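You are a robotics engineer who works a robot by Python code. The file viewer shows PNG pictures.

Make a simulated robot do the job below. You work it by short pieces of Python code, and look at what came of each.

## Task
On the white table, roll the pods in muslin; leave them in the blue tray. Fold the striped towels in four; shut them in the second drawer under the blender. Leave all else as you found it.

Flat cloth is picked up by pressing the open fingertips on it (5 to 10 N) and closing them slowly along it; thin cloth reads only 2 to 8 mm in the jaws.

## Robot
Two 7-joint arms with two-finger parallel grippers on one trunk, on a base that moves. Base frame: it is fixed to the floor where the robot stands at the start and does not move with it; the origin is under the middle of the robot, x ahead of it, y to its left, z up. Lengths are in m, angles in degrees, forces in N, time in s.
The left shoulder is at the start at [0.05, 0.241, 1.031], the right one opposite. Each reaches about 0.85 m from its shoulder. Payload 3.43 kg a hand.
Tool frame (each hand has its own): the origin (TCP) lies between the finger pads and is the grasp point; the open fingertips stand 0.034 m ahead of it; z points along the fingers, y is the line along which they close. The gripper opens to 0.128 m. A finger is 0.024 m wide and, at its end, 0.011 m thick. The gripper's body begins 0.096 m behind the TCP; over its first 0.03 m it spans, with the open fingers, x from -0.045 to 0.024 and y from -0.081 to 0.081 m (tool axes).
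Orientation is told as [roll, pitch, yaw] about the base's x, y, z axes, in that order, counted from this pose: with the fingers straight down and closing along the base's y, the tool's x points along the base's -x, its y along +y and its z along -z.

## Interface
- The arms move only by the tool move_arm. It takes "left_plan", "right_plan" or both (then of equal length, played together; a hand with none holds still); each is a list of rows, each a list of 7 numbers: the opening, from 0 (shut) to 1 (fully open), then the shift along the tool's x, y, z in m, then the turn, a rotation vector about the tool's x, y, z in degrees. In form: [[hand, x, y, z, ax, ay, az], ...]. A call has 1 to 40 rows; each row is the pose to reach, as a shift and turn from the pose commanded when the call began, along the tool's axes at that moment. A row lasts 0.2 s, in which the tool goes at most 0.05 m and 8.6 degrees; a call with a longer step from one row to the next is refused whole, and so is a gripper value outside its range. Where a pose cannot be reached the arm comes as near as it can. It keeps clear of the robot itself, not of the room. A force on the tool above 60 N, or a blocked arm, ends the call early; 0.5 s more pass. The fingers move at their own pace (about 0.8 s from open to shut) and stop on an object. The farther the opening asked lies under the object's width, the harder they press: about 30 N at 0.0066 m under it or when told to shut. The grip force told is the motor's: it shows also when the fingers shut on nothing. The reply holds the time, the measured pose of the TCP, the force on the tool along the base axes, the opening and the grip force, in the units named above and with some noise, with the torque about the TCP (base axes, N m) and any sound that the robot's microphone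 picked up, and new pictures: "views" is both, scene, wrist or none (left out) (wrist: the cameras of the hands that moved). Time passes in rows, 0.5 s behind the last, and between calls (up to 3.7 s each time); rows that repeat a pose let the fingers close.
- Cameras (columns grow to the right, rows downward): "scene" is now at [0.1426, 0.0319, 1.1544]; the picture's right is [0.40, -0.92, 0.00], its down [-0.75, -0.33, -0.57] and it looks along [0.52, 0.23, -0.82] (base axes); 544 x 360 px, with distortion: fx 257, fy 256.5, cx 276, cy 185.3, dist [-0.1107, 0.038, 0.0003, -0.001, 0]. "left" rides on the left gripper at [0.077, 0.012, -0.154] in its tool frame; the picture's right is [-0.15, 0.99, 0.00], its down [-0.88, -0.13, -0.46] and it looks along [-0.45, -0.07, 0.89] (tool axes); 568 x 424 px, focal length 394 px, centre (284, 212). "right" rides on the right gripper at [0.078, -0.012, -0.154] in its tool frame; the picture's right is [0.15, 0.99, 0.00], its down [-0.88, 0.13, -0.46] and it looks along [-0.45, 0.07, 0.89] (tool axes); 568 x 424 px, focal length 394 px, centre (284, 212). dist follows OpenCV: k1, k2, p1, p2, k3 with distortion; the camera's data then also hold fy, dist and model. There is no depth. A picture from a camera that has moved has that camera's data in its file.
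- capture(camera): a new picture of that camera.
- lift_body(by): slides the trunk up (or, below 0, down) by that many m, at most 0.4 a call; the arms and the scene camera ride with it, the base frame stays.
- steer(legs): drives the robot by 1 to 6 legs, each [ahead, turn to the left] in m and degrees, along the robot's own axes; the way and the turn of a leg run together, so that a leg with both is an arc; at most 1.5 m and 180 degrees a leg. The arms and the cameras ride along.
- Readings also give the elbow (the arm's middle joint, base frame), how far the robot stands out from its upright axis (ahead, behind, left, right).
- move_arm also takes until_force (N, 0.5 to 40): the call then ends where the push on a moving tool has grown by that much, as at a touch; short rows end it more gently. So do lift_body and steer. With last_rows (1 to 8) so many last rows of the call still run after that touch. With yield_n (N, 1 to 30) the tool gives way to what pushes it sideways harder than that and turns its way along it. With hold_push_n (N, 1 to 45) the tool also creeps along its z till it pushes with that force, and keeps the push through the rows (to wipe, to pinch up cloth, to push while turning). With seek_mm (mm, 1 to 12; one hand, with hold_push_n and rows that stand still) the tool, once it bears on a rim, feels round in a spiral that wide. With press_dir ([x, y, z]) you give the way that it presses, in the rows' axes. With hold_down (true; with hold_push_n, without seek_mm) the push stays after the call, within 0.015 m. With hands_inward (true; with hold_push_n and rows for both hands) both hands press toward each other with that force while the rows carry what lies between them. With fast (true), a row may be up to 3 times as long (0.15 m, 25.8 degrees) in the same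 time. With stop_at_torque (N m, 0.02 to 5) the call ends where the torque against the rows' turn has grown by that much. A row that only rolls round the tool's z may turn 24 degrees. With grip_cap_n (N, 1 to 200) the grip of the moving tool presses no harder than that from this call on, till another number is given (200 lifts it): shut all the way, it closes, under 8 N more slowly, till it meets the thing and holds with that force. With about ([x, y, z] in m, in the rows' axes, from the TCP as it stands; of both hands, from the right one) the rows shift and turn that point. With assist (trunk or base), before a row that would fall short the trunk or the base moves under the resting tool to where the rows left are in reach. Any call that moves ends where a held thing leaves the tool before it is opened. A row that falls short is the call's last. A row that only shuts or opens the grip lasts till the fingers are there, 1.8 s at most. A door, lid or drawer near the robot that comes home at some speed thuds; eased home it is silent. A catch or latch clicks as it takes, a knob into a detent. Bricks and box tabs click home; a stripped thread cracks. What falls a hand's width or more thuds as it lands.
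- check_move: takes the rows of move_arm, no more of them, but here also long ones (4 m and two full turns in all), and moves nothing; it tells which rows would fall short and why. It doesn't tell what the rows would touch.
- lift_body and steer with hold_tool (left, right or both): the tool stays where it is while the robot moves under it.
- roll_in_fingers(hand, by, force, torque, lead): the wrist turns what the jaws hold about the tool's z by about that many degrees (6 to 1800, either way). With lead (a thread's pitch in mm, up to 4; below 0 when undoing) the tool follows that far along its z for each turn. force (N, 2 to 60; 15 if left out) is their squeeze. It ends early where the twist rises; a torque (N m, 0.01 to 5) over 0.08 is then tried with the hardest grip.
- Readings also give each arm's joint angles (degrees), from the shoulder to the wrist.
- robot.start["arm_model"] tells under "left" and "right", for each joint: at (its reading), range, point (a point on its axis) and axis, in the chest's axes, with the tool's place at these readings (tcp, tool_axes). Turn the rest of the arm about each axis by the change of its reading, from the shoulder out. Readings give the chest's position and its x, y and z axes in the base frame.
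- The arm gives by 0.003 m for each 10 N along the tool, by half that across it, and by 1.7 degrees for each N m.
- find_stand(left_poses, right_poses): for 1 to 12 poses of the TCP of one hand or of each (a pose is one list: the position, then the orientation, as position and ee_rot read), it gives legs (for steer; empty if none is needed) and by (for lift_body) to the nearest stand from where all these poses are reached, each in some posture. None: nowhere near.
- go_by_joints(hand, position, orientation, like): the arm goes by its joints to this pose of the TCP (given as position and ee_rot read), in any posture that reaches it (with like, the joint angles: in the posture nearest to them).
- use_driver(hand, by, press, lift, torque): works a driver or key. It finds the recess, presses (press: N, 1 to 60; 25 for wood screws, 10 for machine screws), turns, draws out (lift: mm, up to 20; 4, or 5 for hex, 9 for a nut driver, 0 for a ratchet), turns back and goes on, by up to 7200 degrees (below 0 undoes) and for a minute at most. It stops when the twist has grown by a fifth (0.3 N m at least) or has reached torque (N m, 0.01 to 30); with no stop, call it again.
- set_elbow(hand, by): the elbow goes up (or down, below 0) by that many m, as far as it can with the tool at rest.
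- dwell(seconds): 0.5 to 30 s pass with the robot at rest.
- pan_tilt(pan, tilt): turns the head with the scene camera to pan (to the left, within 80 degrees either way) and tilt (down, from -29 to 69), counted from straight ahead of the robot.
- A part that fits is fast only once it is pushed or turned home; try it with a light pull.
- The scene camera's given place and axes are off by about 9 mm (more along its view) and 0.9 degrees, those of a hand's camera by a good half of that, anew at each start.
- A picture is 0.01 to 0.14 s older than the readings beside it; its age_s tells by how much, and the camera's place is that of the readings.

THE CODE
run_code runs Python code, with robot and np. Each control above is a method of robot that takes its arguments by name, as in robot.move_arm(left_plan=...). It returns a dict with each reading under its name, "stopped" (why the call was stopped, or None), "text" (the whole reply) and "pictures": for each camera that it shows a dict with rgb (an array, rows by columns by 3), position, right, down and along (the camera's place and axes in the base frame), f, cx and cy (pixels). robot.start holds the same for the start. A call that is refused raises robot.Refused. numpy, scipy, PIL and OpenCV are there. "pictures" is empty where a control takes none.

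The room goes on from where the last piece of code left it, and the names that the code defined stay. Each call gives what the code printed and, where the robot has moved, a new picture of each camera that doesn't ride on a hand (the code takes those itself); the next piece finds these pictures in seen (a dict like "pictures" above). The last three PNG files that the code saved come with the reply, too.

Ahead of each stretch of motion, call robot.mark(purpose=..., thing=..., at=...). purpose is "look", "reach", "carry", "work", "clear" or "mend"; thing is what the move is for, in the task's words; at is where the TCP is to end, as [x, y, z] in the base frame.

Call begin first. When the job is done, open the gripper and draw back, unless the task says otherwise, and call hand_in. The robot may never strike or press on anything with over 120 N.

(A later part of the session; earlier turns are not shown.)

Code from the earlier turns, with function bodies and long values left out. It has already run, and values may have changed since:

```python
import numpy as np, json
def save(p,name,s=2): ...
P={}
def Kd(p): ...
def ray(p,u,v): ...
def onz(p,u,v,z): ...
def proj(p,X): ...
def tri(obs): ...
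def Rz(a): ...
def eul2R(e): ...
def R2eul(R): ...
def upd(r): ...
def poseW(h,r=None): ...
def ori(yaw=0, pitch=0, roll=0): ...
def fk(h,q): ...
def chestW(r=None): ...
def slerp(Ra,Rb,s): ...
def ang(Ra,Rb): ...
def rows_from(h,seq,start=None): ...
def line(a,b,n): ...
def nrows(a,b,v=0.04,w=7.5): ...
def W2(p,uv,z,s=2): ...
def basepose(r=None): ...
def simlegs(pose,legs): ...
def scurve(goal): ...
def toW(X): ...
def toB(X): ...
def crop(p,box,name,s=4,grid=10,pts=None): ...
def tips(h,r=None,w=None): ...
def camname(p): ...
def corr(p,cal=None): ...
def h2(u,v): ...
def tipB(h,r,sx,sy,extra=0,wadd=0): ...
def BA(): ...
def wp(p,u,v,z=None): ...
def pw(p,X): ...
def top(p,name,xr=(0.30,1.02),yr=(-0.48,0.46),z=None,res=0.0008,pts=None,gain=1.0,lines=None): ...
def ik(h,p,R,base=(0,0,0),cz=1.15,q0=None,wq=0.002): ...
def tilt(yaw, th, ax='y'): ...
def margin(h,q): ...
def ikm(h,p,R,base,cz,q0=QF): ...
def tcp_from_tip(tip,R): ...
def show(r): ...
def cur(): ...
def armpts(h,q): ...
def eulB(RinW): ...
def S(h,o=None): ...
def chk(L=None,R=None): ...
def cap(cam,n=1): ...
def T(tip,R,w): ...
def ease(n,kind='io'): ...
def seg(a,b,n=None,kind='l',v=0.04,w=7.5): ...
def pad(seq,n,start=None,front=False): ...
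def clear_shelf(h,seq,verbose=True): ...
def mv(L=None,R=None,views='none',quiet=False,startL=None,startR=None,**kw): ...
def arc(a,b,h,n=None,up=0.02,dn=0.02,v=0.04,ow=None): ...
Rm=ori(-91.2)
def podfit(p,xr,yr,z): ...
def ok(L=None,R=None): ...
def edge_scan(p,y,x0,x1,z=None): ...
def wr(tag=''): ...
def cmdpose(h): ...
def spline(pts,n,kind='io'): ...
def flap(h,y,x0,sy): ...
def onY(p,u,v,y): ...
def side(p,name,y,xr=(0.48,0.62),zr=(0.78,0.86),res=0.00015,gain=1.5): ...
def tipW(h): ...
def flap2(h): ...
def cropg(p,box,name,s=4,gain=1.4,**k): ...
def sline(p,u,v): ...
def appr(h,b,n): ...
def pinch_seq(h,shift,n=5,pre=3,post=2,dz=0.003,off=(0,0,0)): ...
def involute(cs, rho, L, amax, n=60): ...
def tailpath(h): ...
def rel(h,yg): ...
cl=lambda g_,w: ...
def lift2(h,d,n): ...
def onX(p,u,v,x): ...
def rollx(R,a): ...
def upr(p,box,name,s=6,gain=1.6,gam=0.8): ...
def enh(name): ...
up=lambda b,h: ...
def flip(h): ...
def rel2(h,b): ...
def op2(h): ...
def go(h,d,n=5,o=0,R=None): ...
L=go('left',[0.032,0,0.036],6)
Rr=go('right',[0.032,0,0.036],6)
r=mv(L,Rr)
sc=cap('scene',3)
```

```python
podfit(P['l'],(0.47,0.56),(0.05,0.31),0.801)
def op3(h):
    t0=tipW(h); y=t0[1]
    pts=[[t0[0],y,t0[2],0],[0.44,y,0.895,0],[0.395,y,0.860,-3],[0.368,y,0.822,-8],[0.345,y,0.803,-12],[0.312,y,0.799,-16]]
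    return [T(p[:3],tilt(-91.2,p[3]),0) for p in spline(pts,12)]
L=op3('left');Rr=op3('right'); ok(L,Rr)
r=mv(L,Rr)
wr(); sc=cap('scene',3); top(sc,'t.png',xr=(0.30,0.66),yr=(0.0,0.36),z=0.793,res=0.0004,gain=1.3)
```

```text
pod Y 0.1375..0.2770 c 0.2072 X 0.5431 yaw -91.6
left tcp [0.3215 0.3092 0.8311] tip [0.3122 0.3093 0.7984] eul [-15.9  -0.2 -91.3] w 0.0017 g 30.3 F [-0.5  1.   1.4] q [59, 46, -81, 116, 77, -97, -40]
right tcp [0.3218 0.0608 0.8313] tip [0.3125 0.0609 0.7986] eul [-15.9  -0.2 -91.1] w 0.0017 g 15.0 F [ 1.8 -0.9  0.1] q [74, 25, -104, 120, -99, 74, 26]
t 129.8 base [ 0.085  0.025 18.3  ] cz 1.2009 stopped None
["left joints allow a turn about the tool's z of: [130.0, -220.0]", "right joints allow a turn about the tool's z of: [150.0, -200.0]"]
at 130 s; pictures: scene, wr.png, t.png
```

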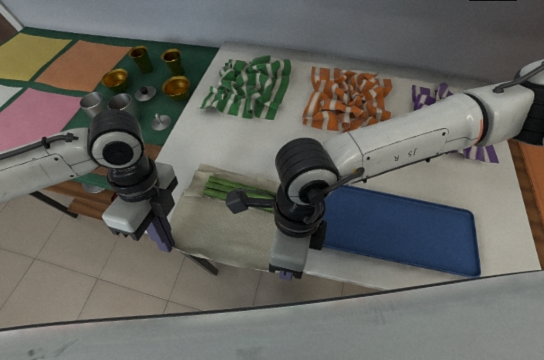

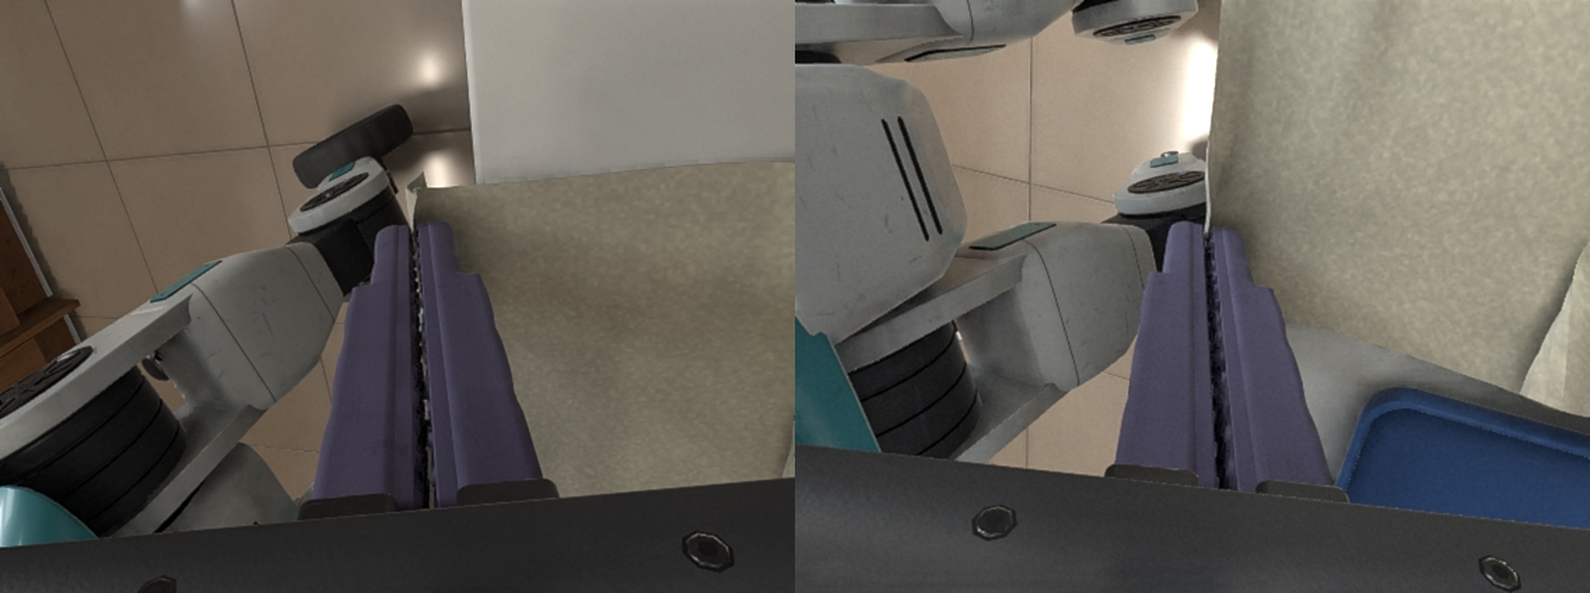

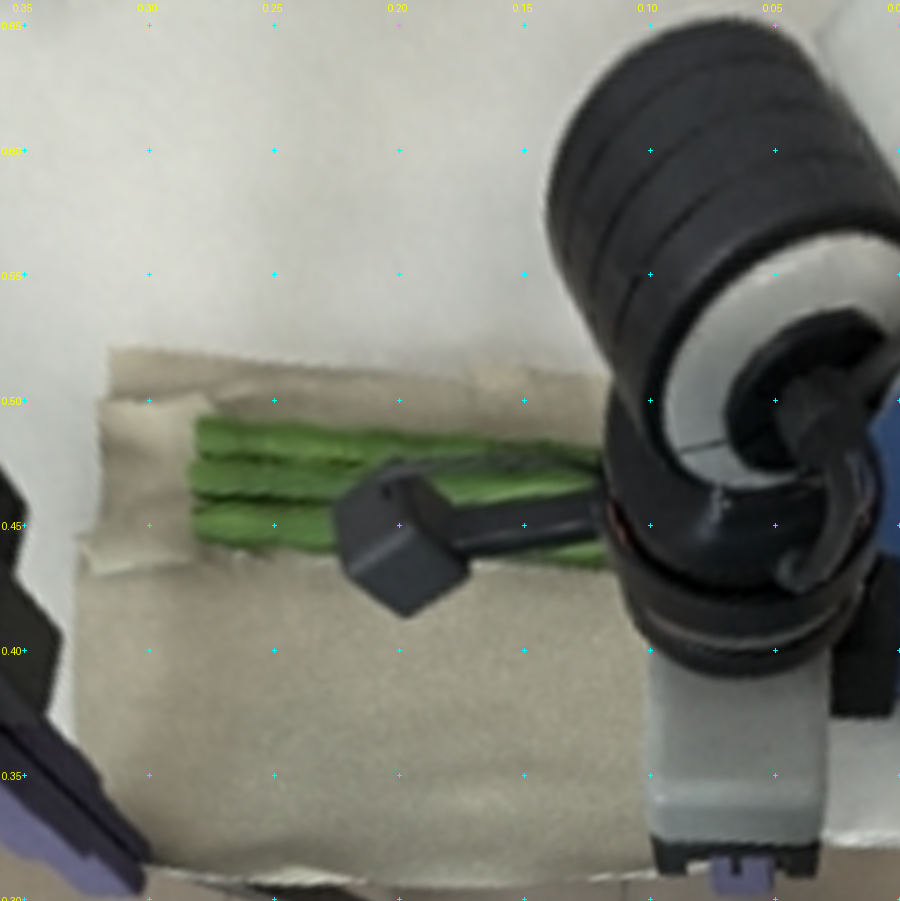

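```python
def op4(h):
    t0=tipW(h); y=t0[1]
    pts=[[t0[0],y,t0[2],-16],[0.335,y,0.850,-10],[0.380,y,0.895,-4],[0.425,y,0.925,0],[0.452,y,0.955,0]]
    return [T(p[:3],tilt(-91.2,p[3]),0) for p in spline(pts,12)]
L=op4('left');Rr=op4('right'); ok(L,Rr)
r=mv(L,Rr)
wr(); sc=cap('scene',3); cropg(sc,(130,100,370,260),'s.png',5,gain=1.2)
```

```text
left tcp [0.4521 0.3096 0.9895] tip [0.4522 0.3095 0.9555] eul [  0.2  -0.2 -91.2] w 0.0017 g 30.1 F [-1.3  0.3 -0.5] q [80, 39, -73, 107, 85, -102, -43]
right tcp [0.4518 0.0606 0.989 ] tip [0.452  0.0606 0.955 ] eul [  0.3   0.1 -91.2] w 0.0017 g 14.6 F [-0.6  0.  -0.4] q [95, 30, -91, 118, -85, 89, 18]
t 132.6 base [ 0.085  0.025 18.3  ] cz 1.2003 stopped None
["left joints allow a turn about the tool's z of: [130.0, -210.0]", "right joints allow a turn about the tool's z of: [150.0, -190.0]"]
at 133 s; pictures: scene, wr.png, s.png
```

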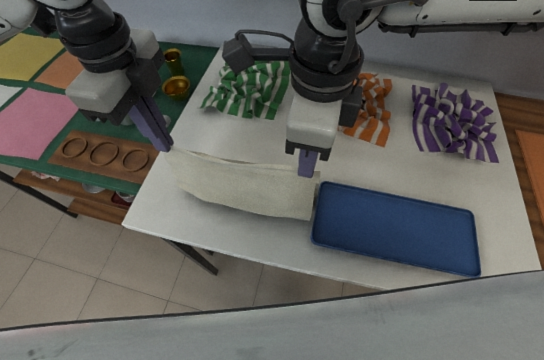

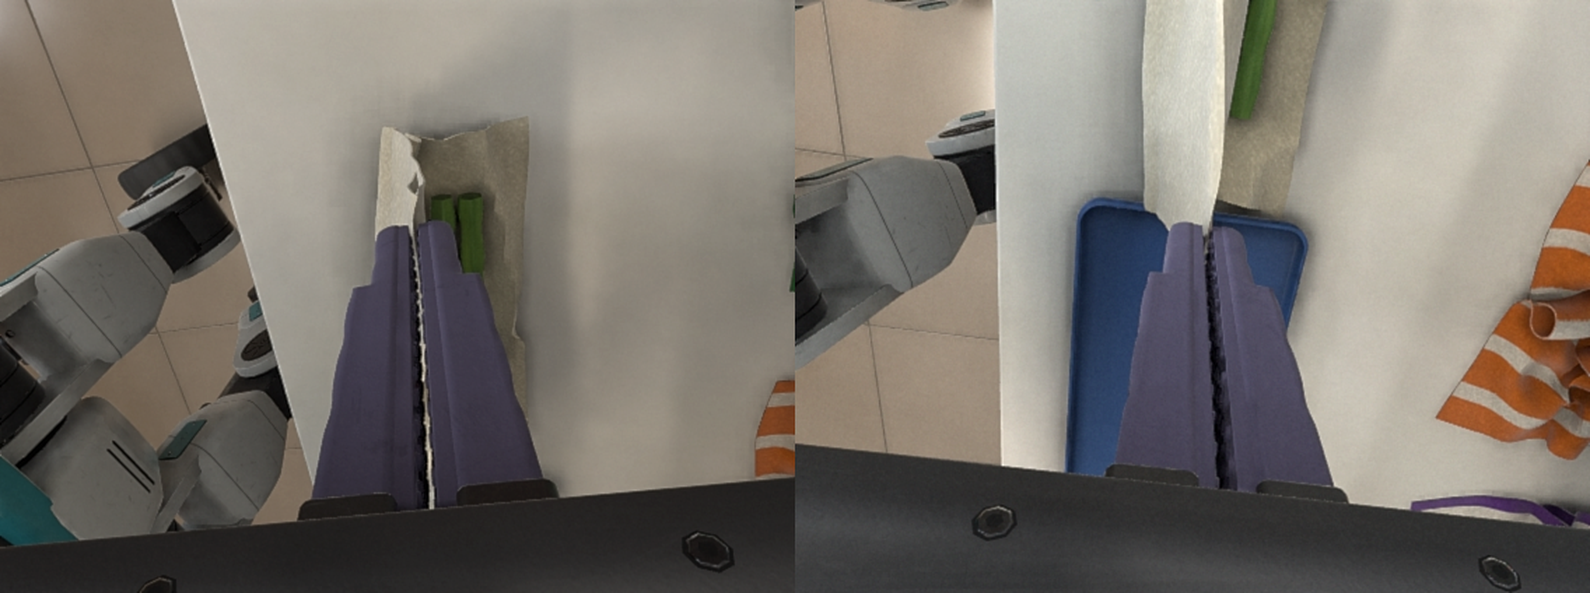

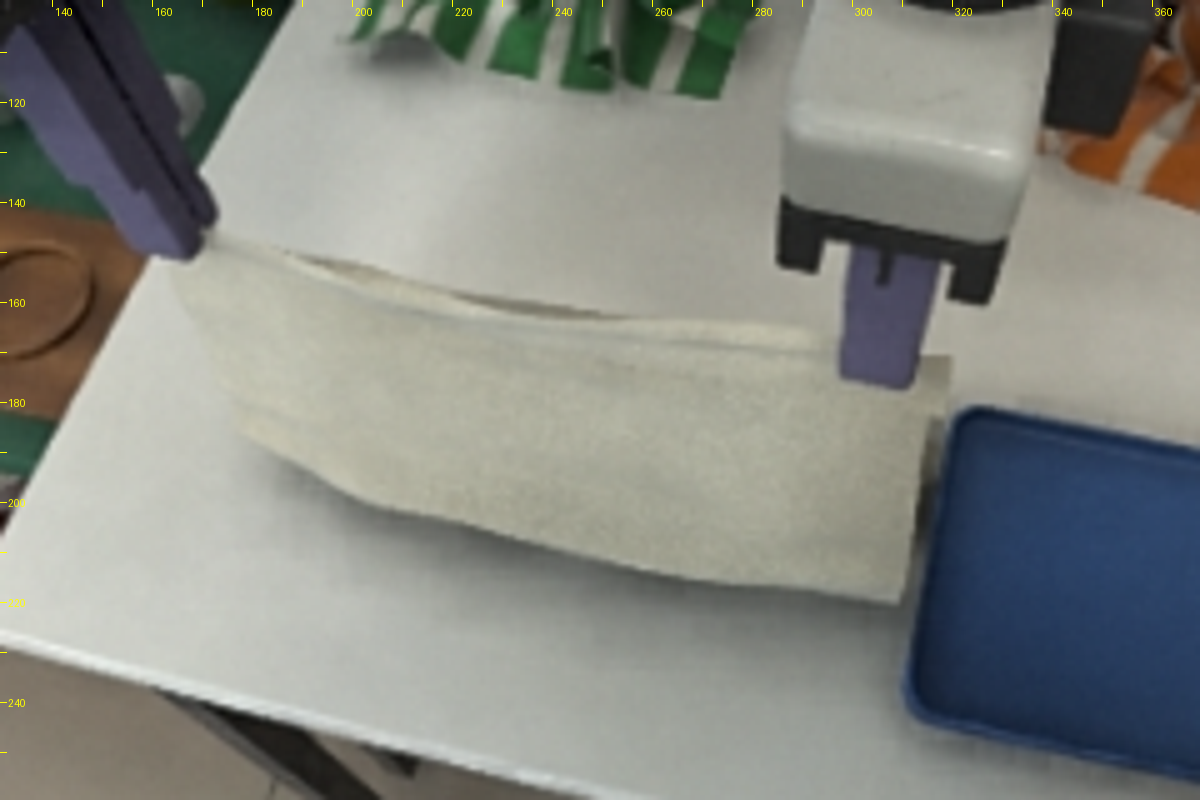

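```python
P['l']=cap('left',4);P['r']=cap('right',4)
cropg(P['l'],(255,75,395,200),'a.png',7,gain=1.7)
cropg(P['r'],(235,0,395,180),'b.png',5,gain=1.4)
for nm,uv in [('front',(178,186)),('front',(205,201)),('front',(250,212)),('front',(305,220))]: print('S',nm,sline(sc,*uv))
for nm,uv in [('front',(272,92)),('front',(269,150)),('far',(377,84)),('far',(373,200)),('pod',(337,143)),('pod',(316,143))]: print('L',nm,sline(P['l'],*uv))
for nm,uv in [('front',(248,10)),('front',(249,140)),('far',(378,5)),('far',(350,150)),('pod',(320,82))]: print('R',nm,sline(P['r'],*uv))
```

```text
S front X@.80 0.4467 X@.82 0.4381 Y 0.341 slope 23
S front X@.80 0.4244 X@.82 0.4167 Y 0.266 slope 21
S front X@.80 0.4206 X@.82 0.4130 Y 0.163 slope 21
S front X@.80 0.4275 X@.82 0.4196 Y 0.045 slope 21
L front X@.80 0.4377 X@.82 0.4389 Y 0.328 slope -4
L front X@.80 0.4264 X@.82 0.4283 Y 0.279 slope -6
L far X@.80 0.5229 X@.82 0.5191 Y 0.320 slope 11
L far X@.80 0.5136 X@.82 0.5103 Y 0.216 slope 9
L pod X@.80 0.4859 X@.82 0.4843 Y 0.276 slope 5
L pod X@.80 0.4679 X@.82 0.4673 Y 0.279 slope 2
R front X@.80 0.4128 X@.82 0.4142 Y 0.132 slope -4
R front X@.80 0.4222 X@.82 0.4231 Y 0.031 slope -3
R far X@.80 0.5097 X@.82 0.5054 Y 0.148 slope 12
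R far X@.80 0.5118 X@.82 0.5073 Y 0.033 slope 13
R pod X@.80 0.4757 X@.82 0.4734 Y 0.087 slope 7
at 133 s; pictures: a.png, b.png
```

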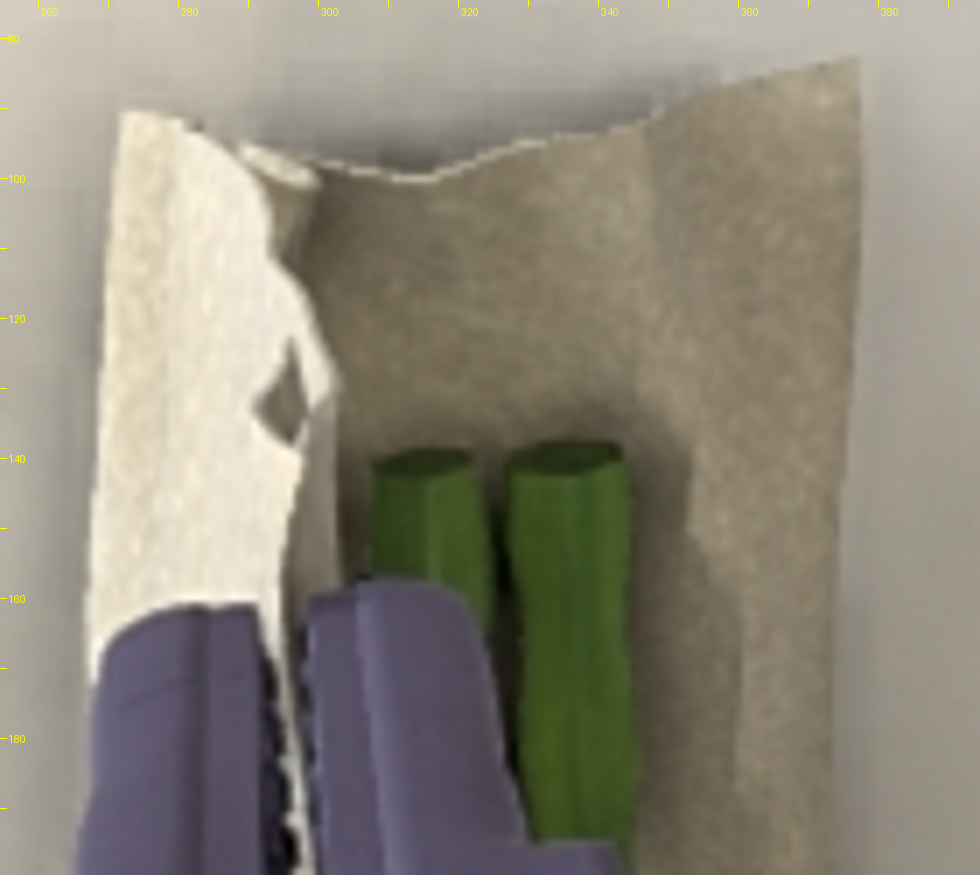

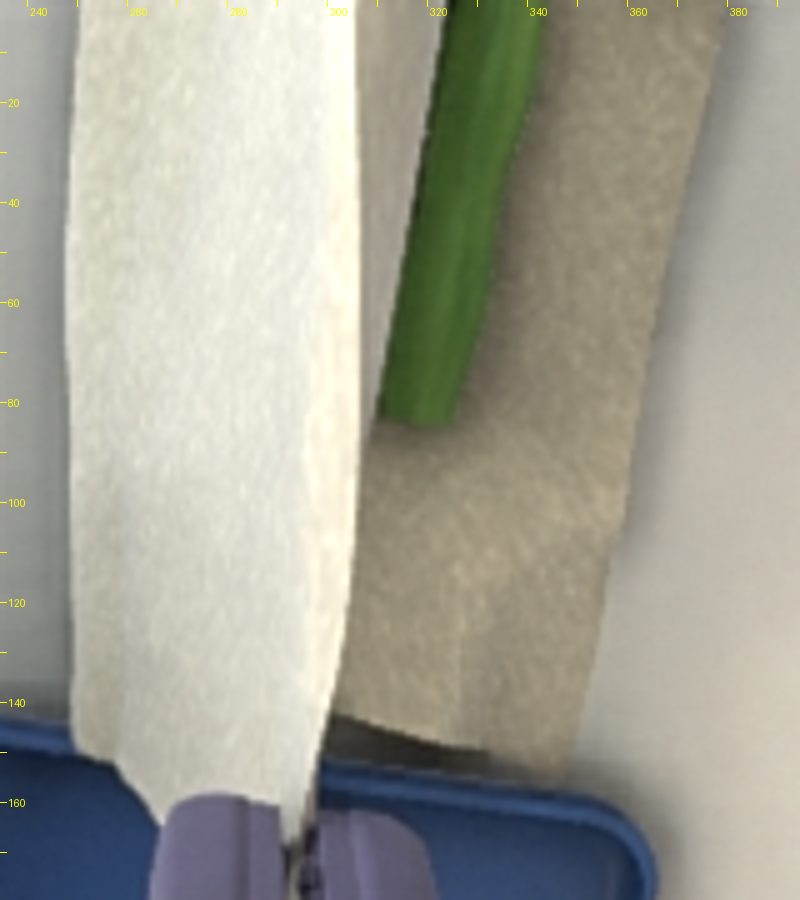

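```python
def op5(h,b):
    t0=tipW(h); y=t0[1]
    pts=[[t0[0],y,t0[2],0],[0.39,y,0.935,-5],[0.335,y,0.885,-12],[0.305,y,0.825,-17]]
    s=[T(p[:3],tilt(-91.2,p[3]),0) for p in spline(pts,9)]
    o=(s[-1][0],s[-1][1],0.024/0.128)
    m=T([0.32,y,0.86],tilt(-91.2,-14),0.024)
    return s+[o,o]+seg(o,m,n=2)+seg(m,up(b,0.04),n=5)+seg(up(b,0.04),b,n=3,kind='o')
bL=T([0.522-0.019,0.299,0.7955],Rm,0.024); bR=T([0.512-0.019,0.062,0.7955],Rm,0.024)
L=op5('left',bL);Rr=op5('right',bR); ok(L,Rr)
r=mv(L,Rr)
wr(); sc=cap('scene',3); top(sc,'t.png',xr=(0.30,0.66),yr=(0.0,0.36),z=0.793,res=0.0004,gain=1.3)
```

```text
left tcp [0.5026 0.2995 0.829 ] tip [0.5024 0.2996 0.795 ] eul [ -0.3   0.1 -91.1] w 0.0238 g 0.0 F [0.3 0.5 0.1] q [69, 30, -84, 88, 72, -85, -50]
right tcp [0.4926 0.0618 0.8289] tip [0.4925 0.0617 0.7949] eul [ -0.2  -0.2 -91.2] w 0.0238 g 0.0 F [ 1.2 -0.5  1.1] q [80, 28, -103, 105, -104, 75, 9]
t 138.1 base [ 0.085  0.025 18.3  ] cz 1.2003 stopped None
["left joints allow a turn about the tool's z of: [120.0, -250.0]", "right joints allow a turn about the tool's z of: [170.0, -180.0]"]
at 139 s; pictures: scene, wr.png, t.png
```

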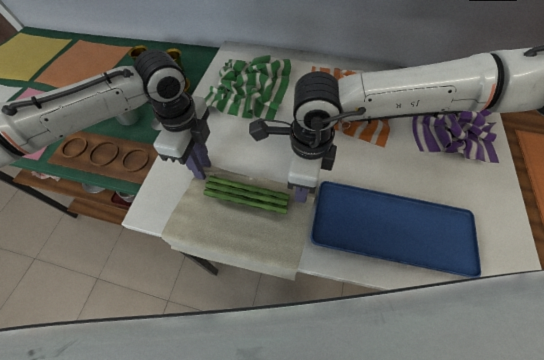

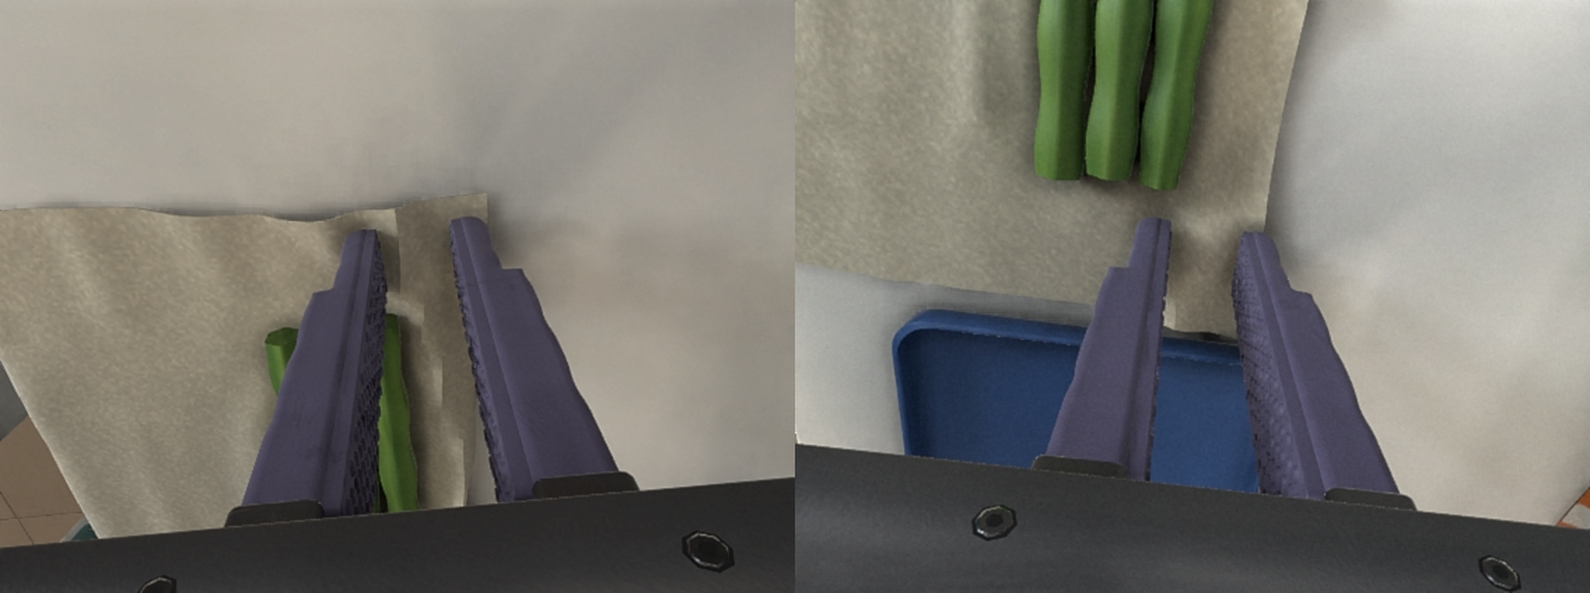

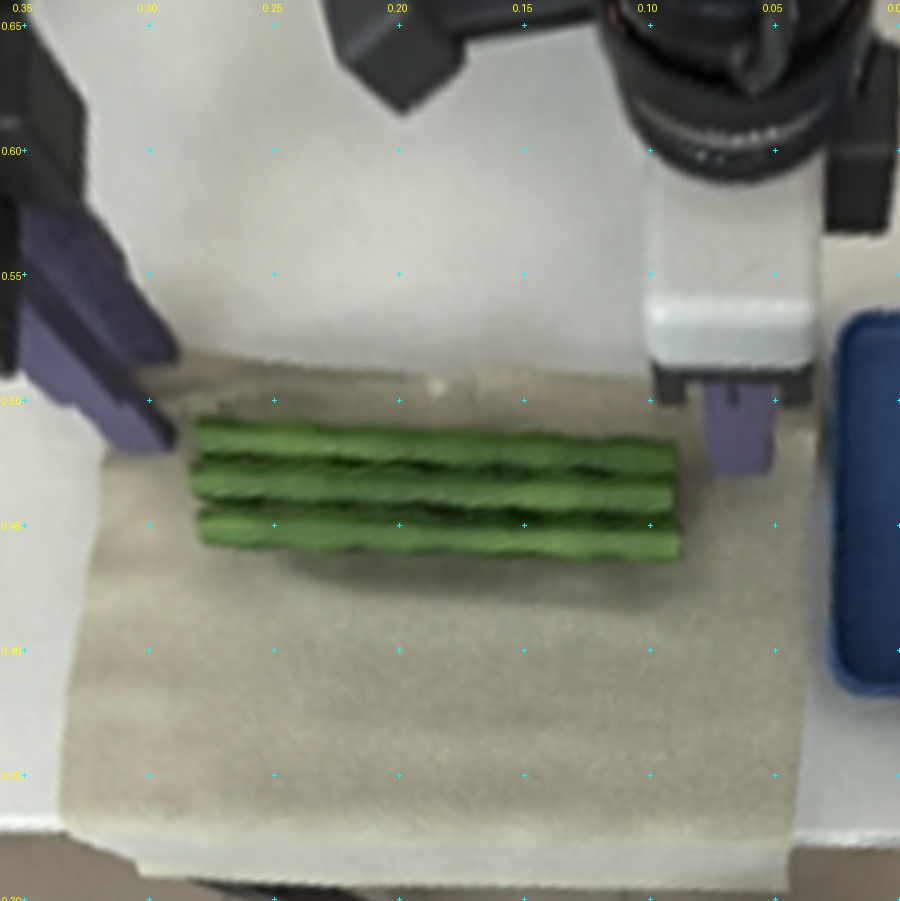

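```python
robot.mark(purpose="work", thing="muslin", at=list(toB([0.505,0.062,0.846])))
def pinch2(h,w,off,shift,n=3,pre=3,post=3,dz=0.0035):
    a=S(h,w/0.128); a0=(a[0]+np.array(off),a[1],a[2]); a=(a0[0]-[0,0,dz],a[1],a[2])
    b=(a[0]+np.array(shift),a[1],0.0)
    return [a0,a0]+[a]*(pre-1)+seg(a,b,n=n)+[b]*post
L=pinch2('left',0.020,[0.002,0,0],[0.009,0,0]); Rr=pinch2('right',0.020,[0.002,0,0],[0.009,0,0])
r=mv(L,Rr,hold_push_n=5)
wr('a')
assert r['left_width']>0.0008 and r['right_width']>0.0008
def op6(h,x1):
    t0=tipW(h); y=t0[1]+0.004
    return [T(p[:3],Rm,0) for p in spline([[t0[0],t0[1],t0[2]],[t0[0]+0.02,y,0.796],[0.58,y,0.796],[x1,y,0.796]],10)]
L=op6('left',0.620);Rr=op6('right',0.615); ok(L,Rr)
r=mv(L,Rr,startL=cmdpose('left'),startR=cmdpose('right'))
wr(); sc=cap('scene',3); top(sc,'t.png',xr=(0.30,0.66),yr=(0.0,0.36),z=0.793,res=0.0004,gain=1.3)
podfit(sc,(0.53,0.63),(0.05,0.31),0.80)
```

```text
left tcp [0.5131 0.2985 0.8258] tip [0.5131 0.2986 0.7918] eul [ -0.1   0.1 -91. ] w 0.0017 g 30.3 F [-1.3  0.5  3.9] q [68, 28, -84, 85, 72, -84, -52]
right tcp [0.5028 0.0618 0.8253] tip [0.5027 0.0618 0.7913] eul [ -0.1   0.  -91.1] w 0.0 g 8.1 F [-1.9  1.   5.2] q [79, 28, -103, 103, -103, 75, 7]
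t 140.8 base [ 0.085  0.025 18.3  ] cz 1.2003 stopped None
["left joints allow a turn about the tool's z of: [120.0, -250.0]", "right joints allow a turn about the tool's z of: [170.0, -180.0]"]
Traceback (most recent call last):
  File "code67", line 10, in <module>
    assert r['left_width']>0.0008 and r['right_width']>0.0008
           ^^^^^^^^^^^^^^^^^^^^^^^^^^^^^^^^^^^^^^^^^^^^^^^^^^
AssertionError
at 141 s; pictures: scene, wra.png
```

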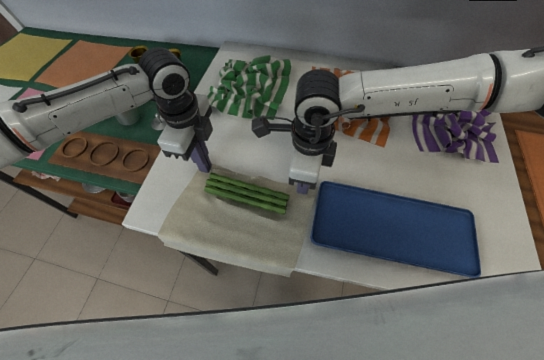

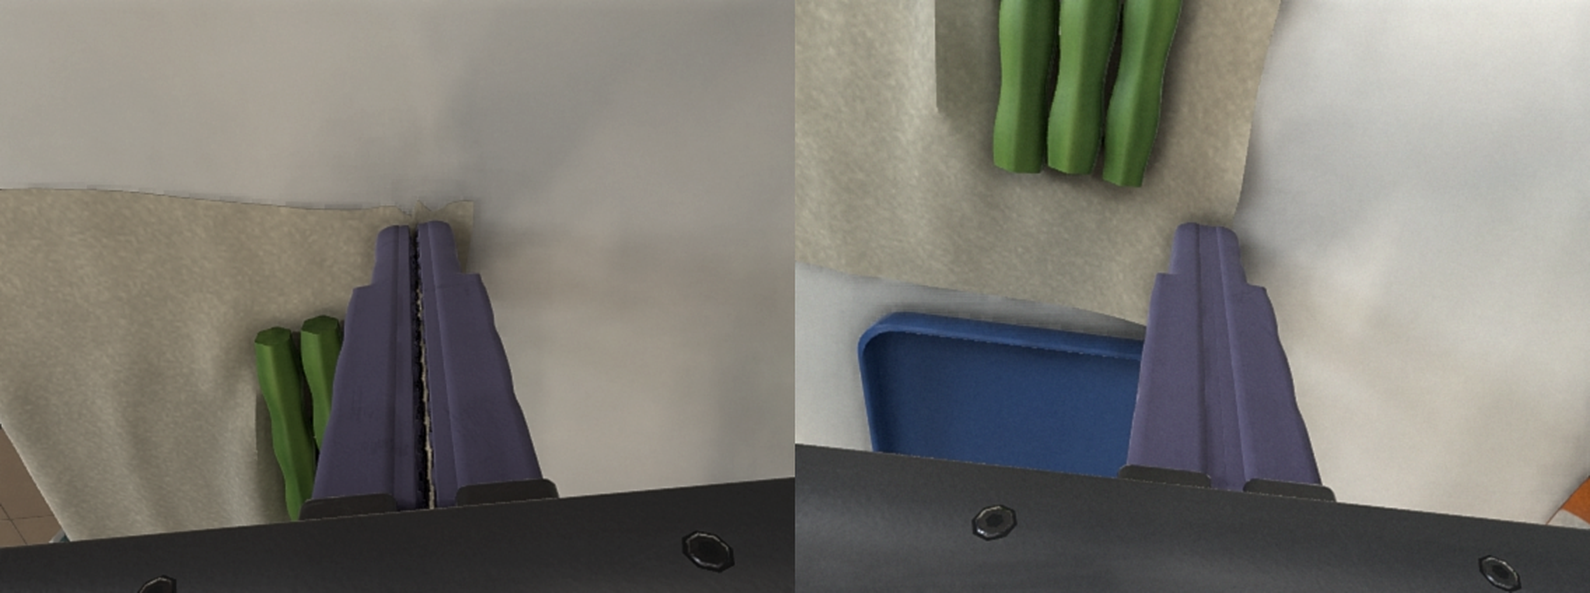

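```python
robot.mark(purpose="mend", thing="muslin", at=list(toB([0.485,0.062,0.826])))
t0=tipW('right')
a=T([t0[0],t0[1],0.797],Rm,0); b=T([0.4935,0.062,0.797],Rm,0.026)
r=mv(R=[a]+seg(a,b,n=2)+[b],startR=cmdpose('right'),quiet=True)
wr('a')
Rr=pinch_seq('right',[-0.010,0,0],dz=0.0055,n=4,pre=4,post=3)
r=mv(R=Rr,hold_push_n=7)
wr()
```

```text
left tcp [0.5134 0.2984 0.8258] tip [0.5133 0.2985 0.7918] eul [ -0.1   0.1 -91. ] w 0.0017 g 30.4 F [-1.1  0.5  4.6] q [68, 28, -84, 85, 71, -84, -52]
right tcp [0.4847 0.062  0.8253] tip [0.4847 0.0621 0.7913] eul [  0.    0.1 -91.1] w 0.002 g 26.6 F [ 3.2 -0.8  7.7] q [79, 28, -103, 106, -105, 75, 10]
t 144.3 base [ 0.085  0.025 18.3  ] cz 1.2003 stopped None
["right joints allow a turn about the tool's z of: [180.0, -180.0]"]
at 144 s; pictures: scene, wra.png, wr.png
```

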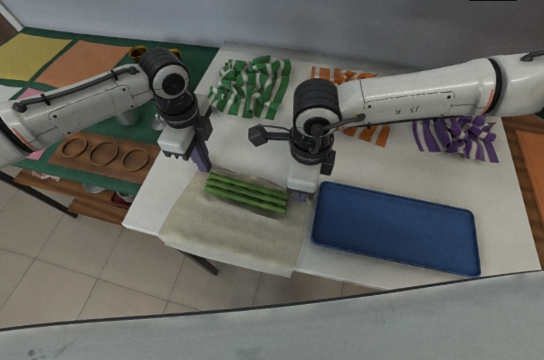

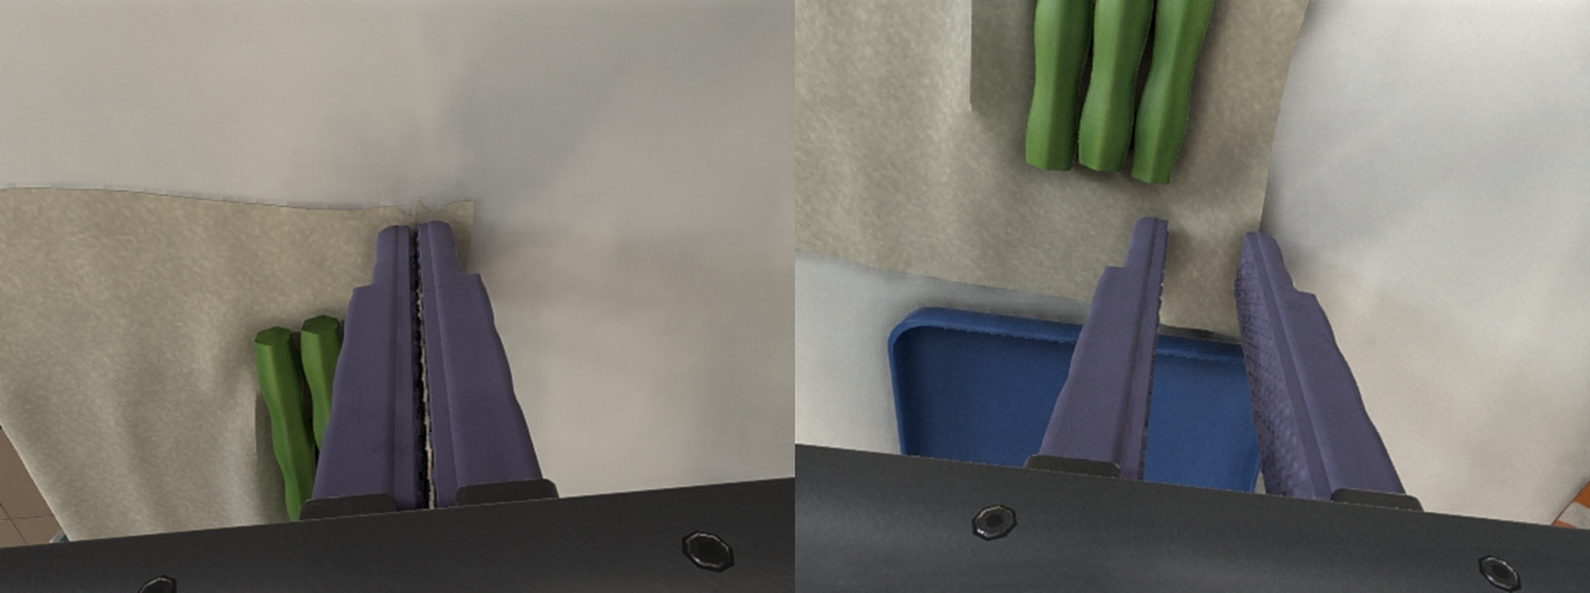

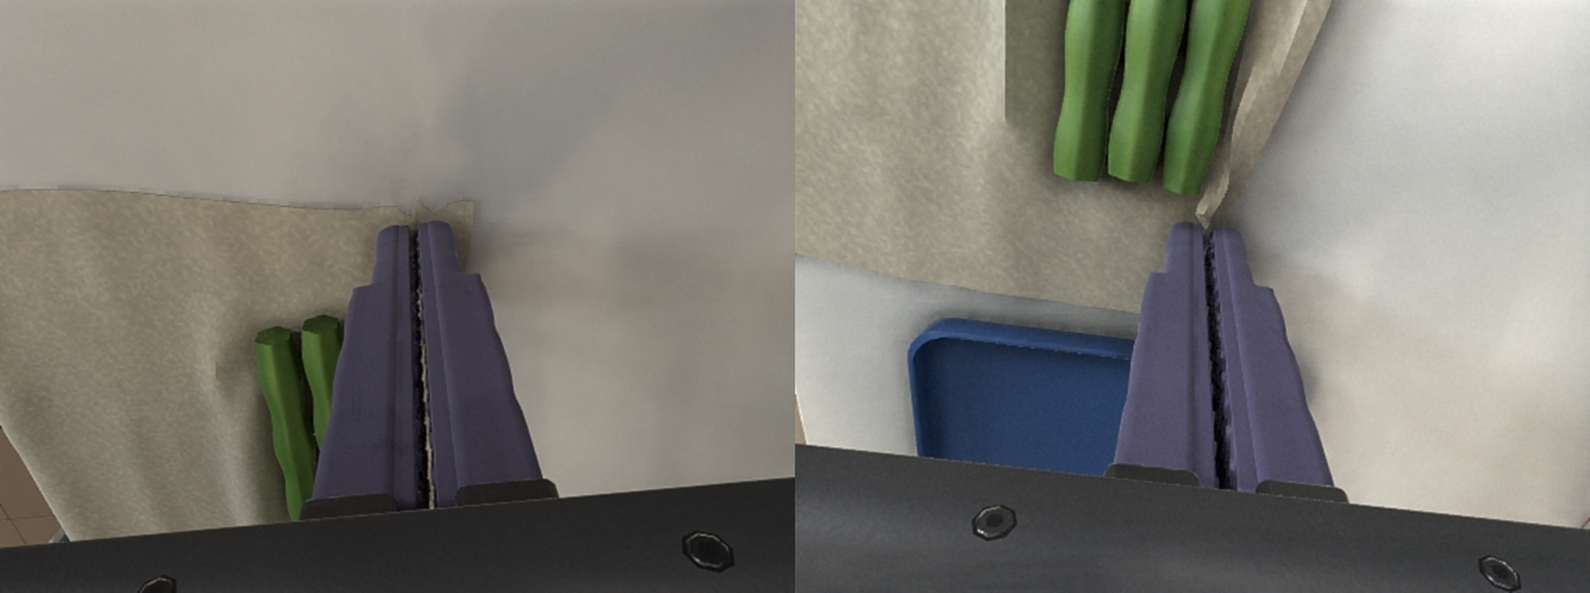

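```python
robot.mark(purpose="work", thing="muslin", at=list(toB([0.505,0.062,0.846])))
def op6(h,x1,dy):
    t0=tipW(h); y=t0[1]+dy
    return [T(p[:3],Rm,0) for p in spline([[t0[0],t0[1],t0[2]],[t0[0]+0.02,y,0.796],[0.58,y,0.796],[x1,y,0.796]],11)]
L=op6('left',0.622,0.005);Rr=op6('right',0.612,0.003); ok(L,Rr)
r=mv(L,Rr,startL=cmdpose('left'),startR=cmdpose('right'))
wr(); sc=cap('scene',3); top(sc,'t.png',xr=(0.30,0.66),yr=(0.0,0.36),z=0.793,res=0.0004,gain=1.3)
podfit(sc,(0.53,0.63),(0.05,0.31),0.80)
```

```text
left tcp [0.6223 0.3032 0.8291] tip [0.6224 0.3032 0.7951] eul [  0.1   0.  -91.6] w 0.0017 g 29.7 F [-0.3  0.1  0.5] q [73, 8, -81, 45, 73, -82, -73]
right tcp [0.611  0.0637 0.8291] tip [0.611  0.0636 0.7951] eul [  0.   -0.2 -91.4] w 0.002 g 25.8 F [-0.6 -0.4 -1. ] q [80, 25, -99, 80, -97, 75, -14]
t 147.0 base [ 0.085  0.025 18.3  ] cz 1.2003 stopped None
["left joints allow a turn about the tool's z of: [100.0, -250.0]", "right joints allow a turn about the tool's z of: [190.0, -150.0]"]
pod Y 0.0895..0.2845 c 0.1870 X 0.5794 yaw -92.0
at 147 s; pictures: scene, wr.png, t.png
```

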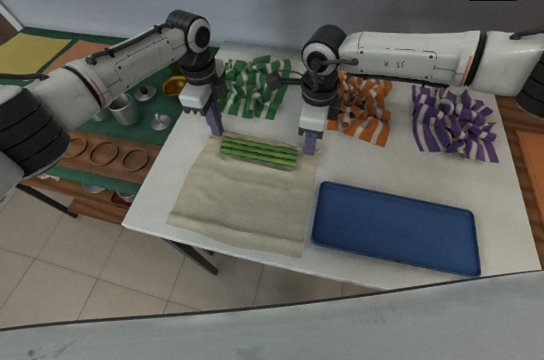

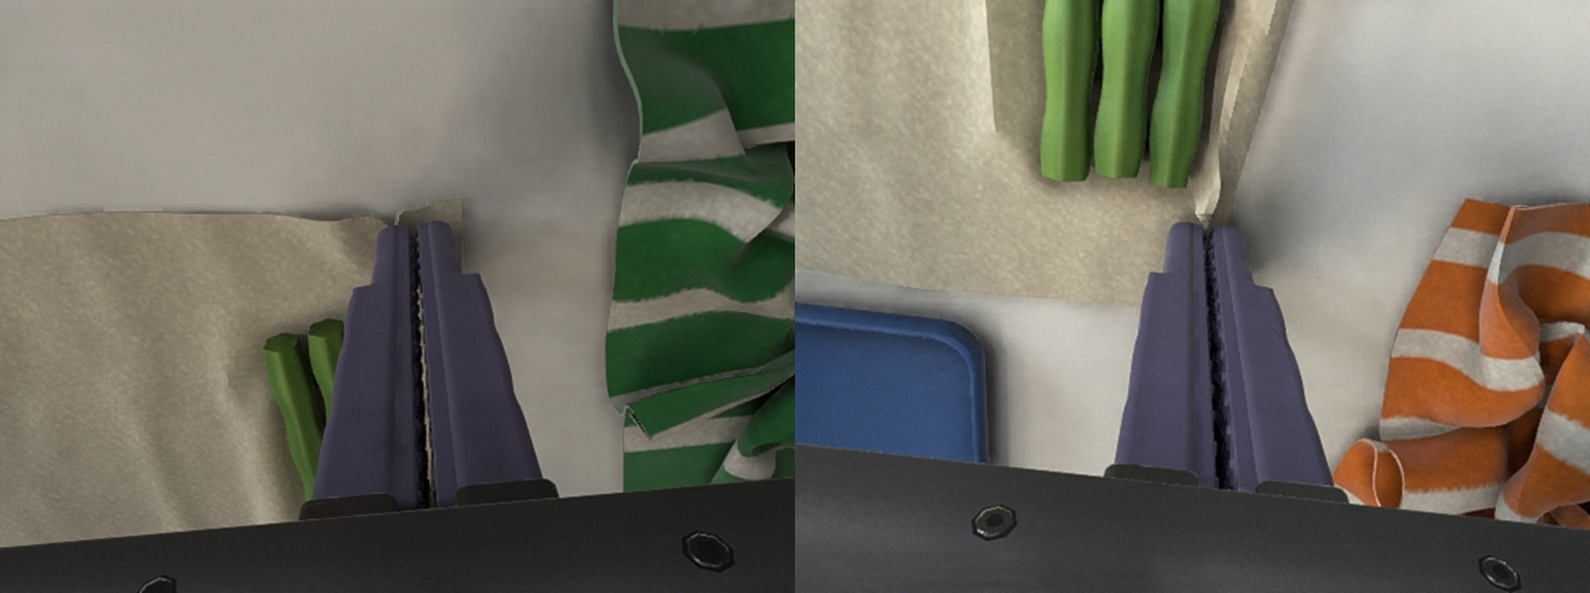

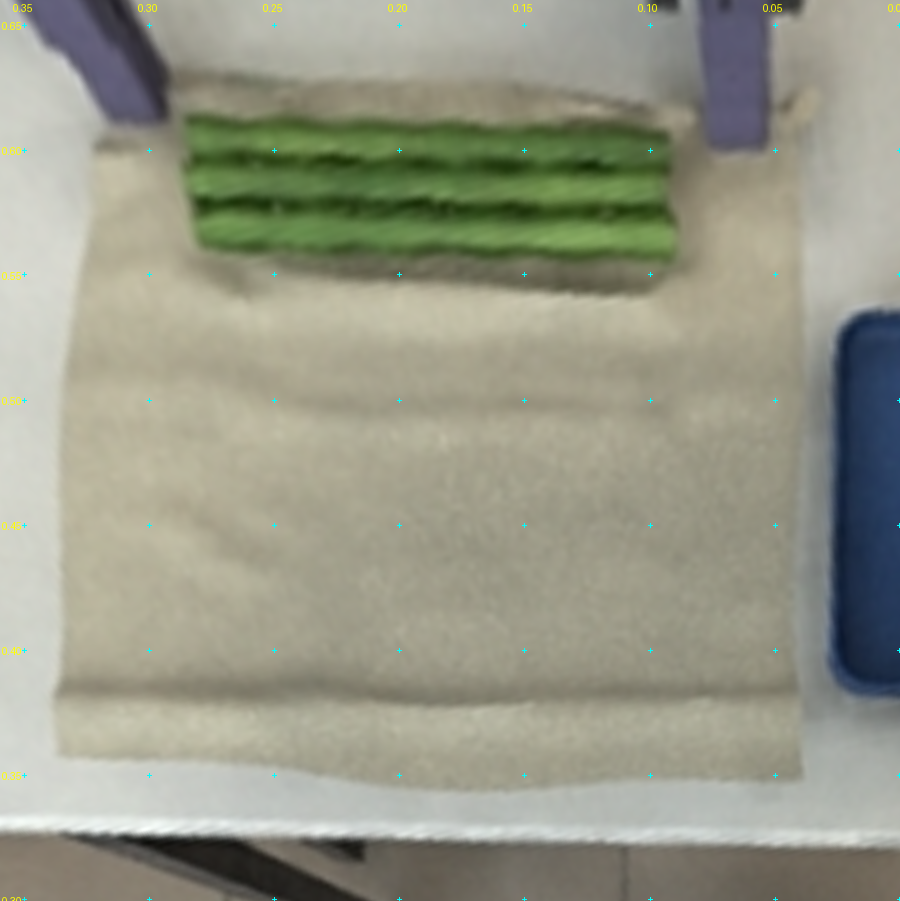

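```python
def flap3(h,dx):
    t0=tipW(h); y=t0[1]
    pts=[[t0[0],y,t0[2],0],[t0[0]-0.006,y,0.812,5],[0.592+dx*0.3,y,0.827,14],[0.565+dx*0.6,y,0.833,27],[0.533+dx,y,0.826,40]]
    return [T(p[:3],tilt(-91.2,p[3]),0) for p in spline(pts,16)]
L=flap3('left',-0.006);Rr=flap3('right',0.0); clear_shelf('right',Rr);clear_shelf('left',L);ok(L,Rr)
r=mv(L,Rr)
wr(); sc=cap('scene',3); cropg(sc,(150,100,370,260),'s.png',6,gain=1.2)
podfit(sc,(0.48,0.60),(0.05,0.31),0.80)
```

```text
right shelf clearance 0.040 joint margin 18 ik err 0.0000
left shelf clearance 0.033 joint margin 24 ik err 0.0000
left tcp [0.5044 0.3028 0.8523] tip [0.5263 0.3028 0.8263] eul [ 40.    0.5 -90.7] w 0.0017 g 29.7 F [ 0.9  0.2 -2.2] q [56, 48, -86, 120, 24, -62, -25]
right tcp [0.5107 0.0646 0.8525] tip [0.5325 0.0644 0.8265] eul [ 40.    0.6 -91.1] w 0.002 g 25.9 F [ 1.8  0.2 -0.8] q [80, 17, -116, 120, -144, 96, 42]
t 150.6 base [ 0.085  0.025 18.3  ] cz 1.2002 stopped None
["left joints allow a turn about the tool's z of: [200.0, -270.0]", "right joints allow a turn about the tool's z of: [150.0, -240.0]"]
pod Y 0.1325..0.2815 c 0.2070 X 0.5108 yaw -88.1
at 151 s; pictures: scene, wr.png, s.png
```

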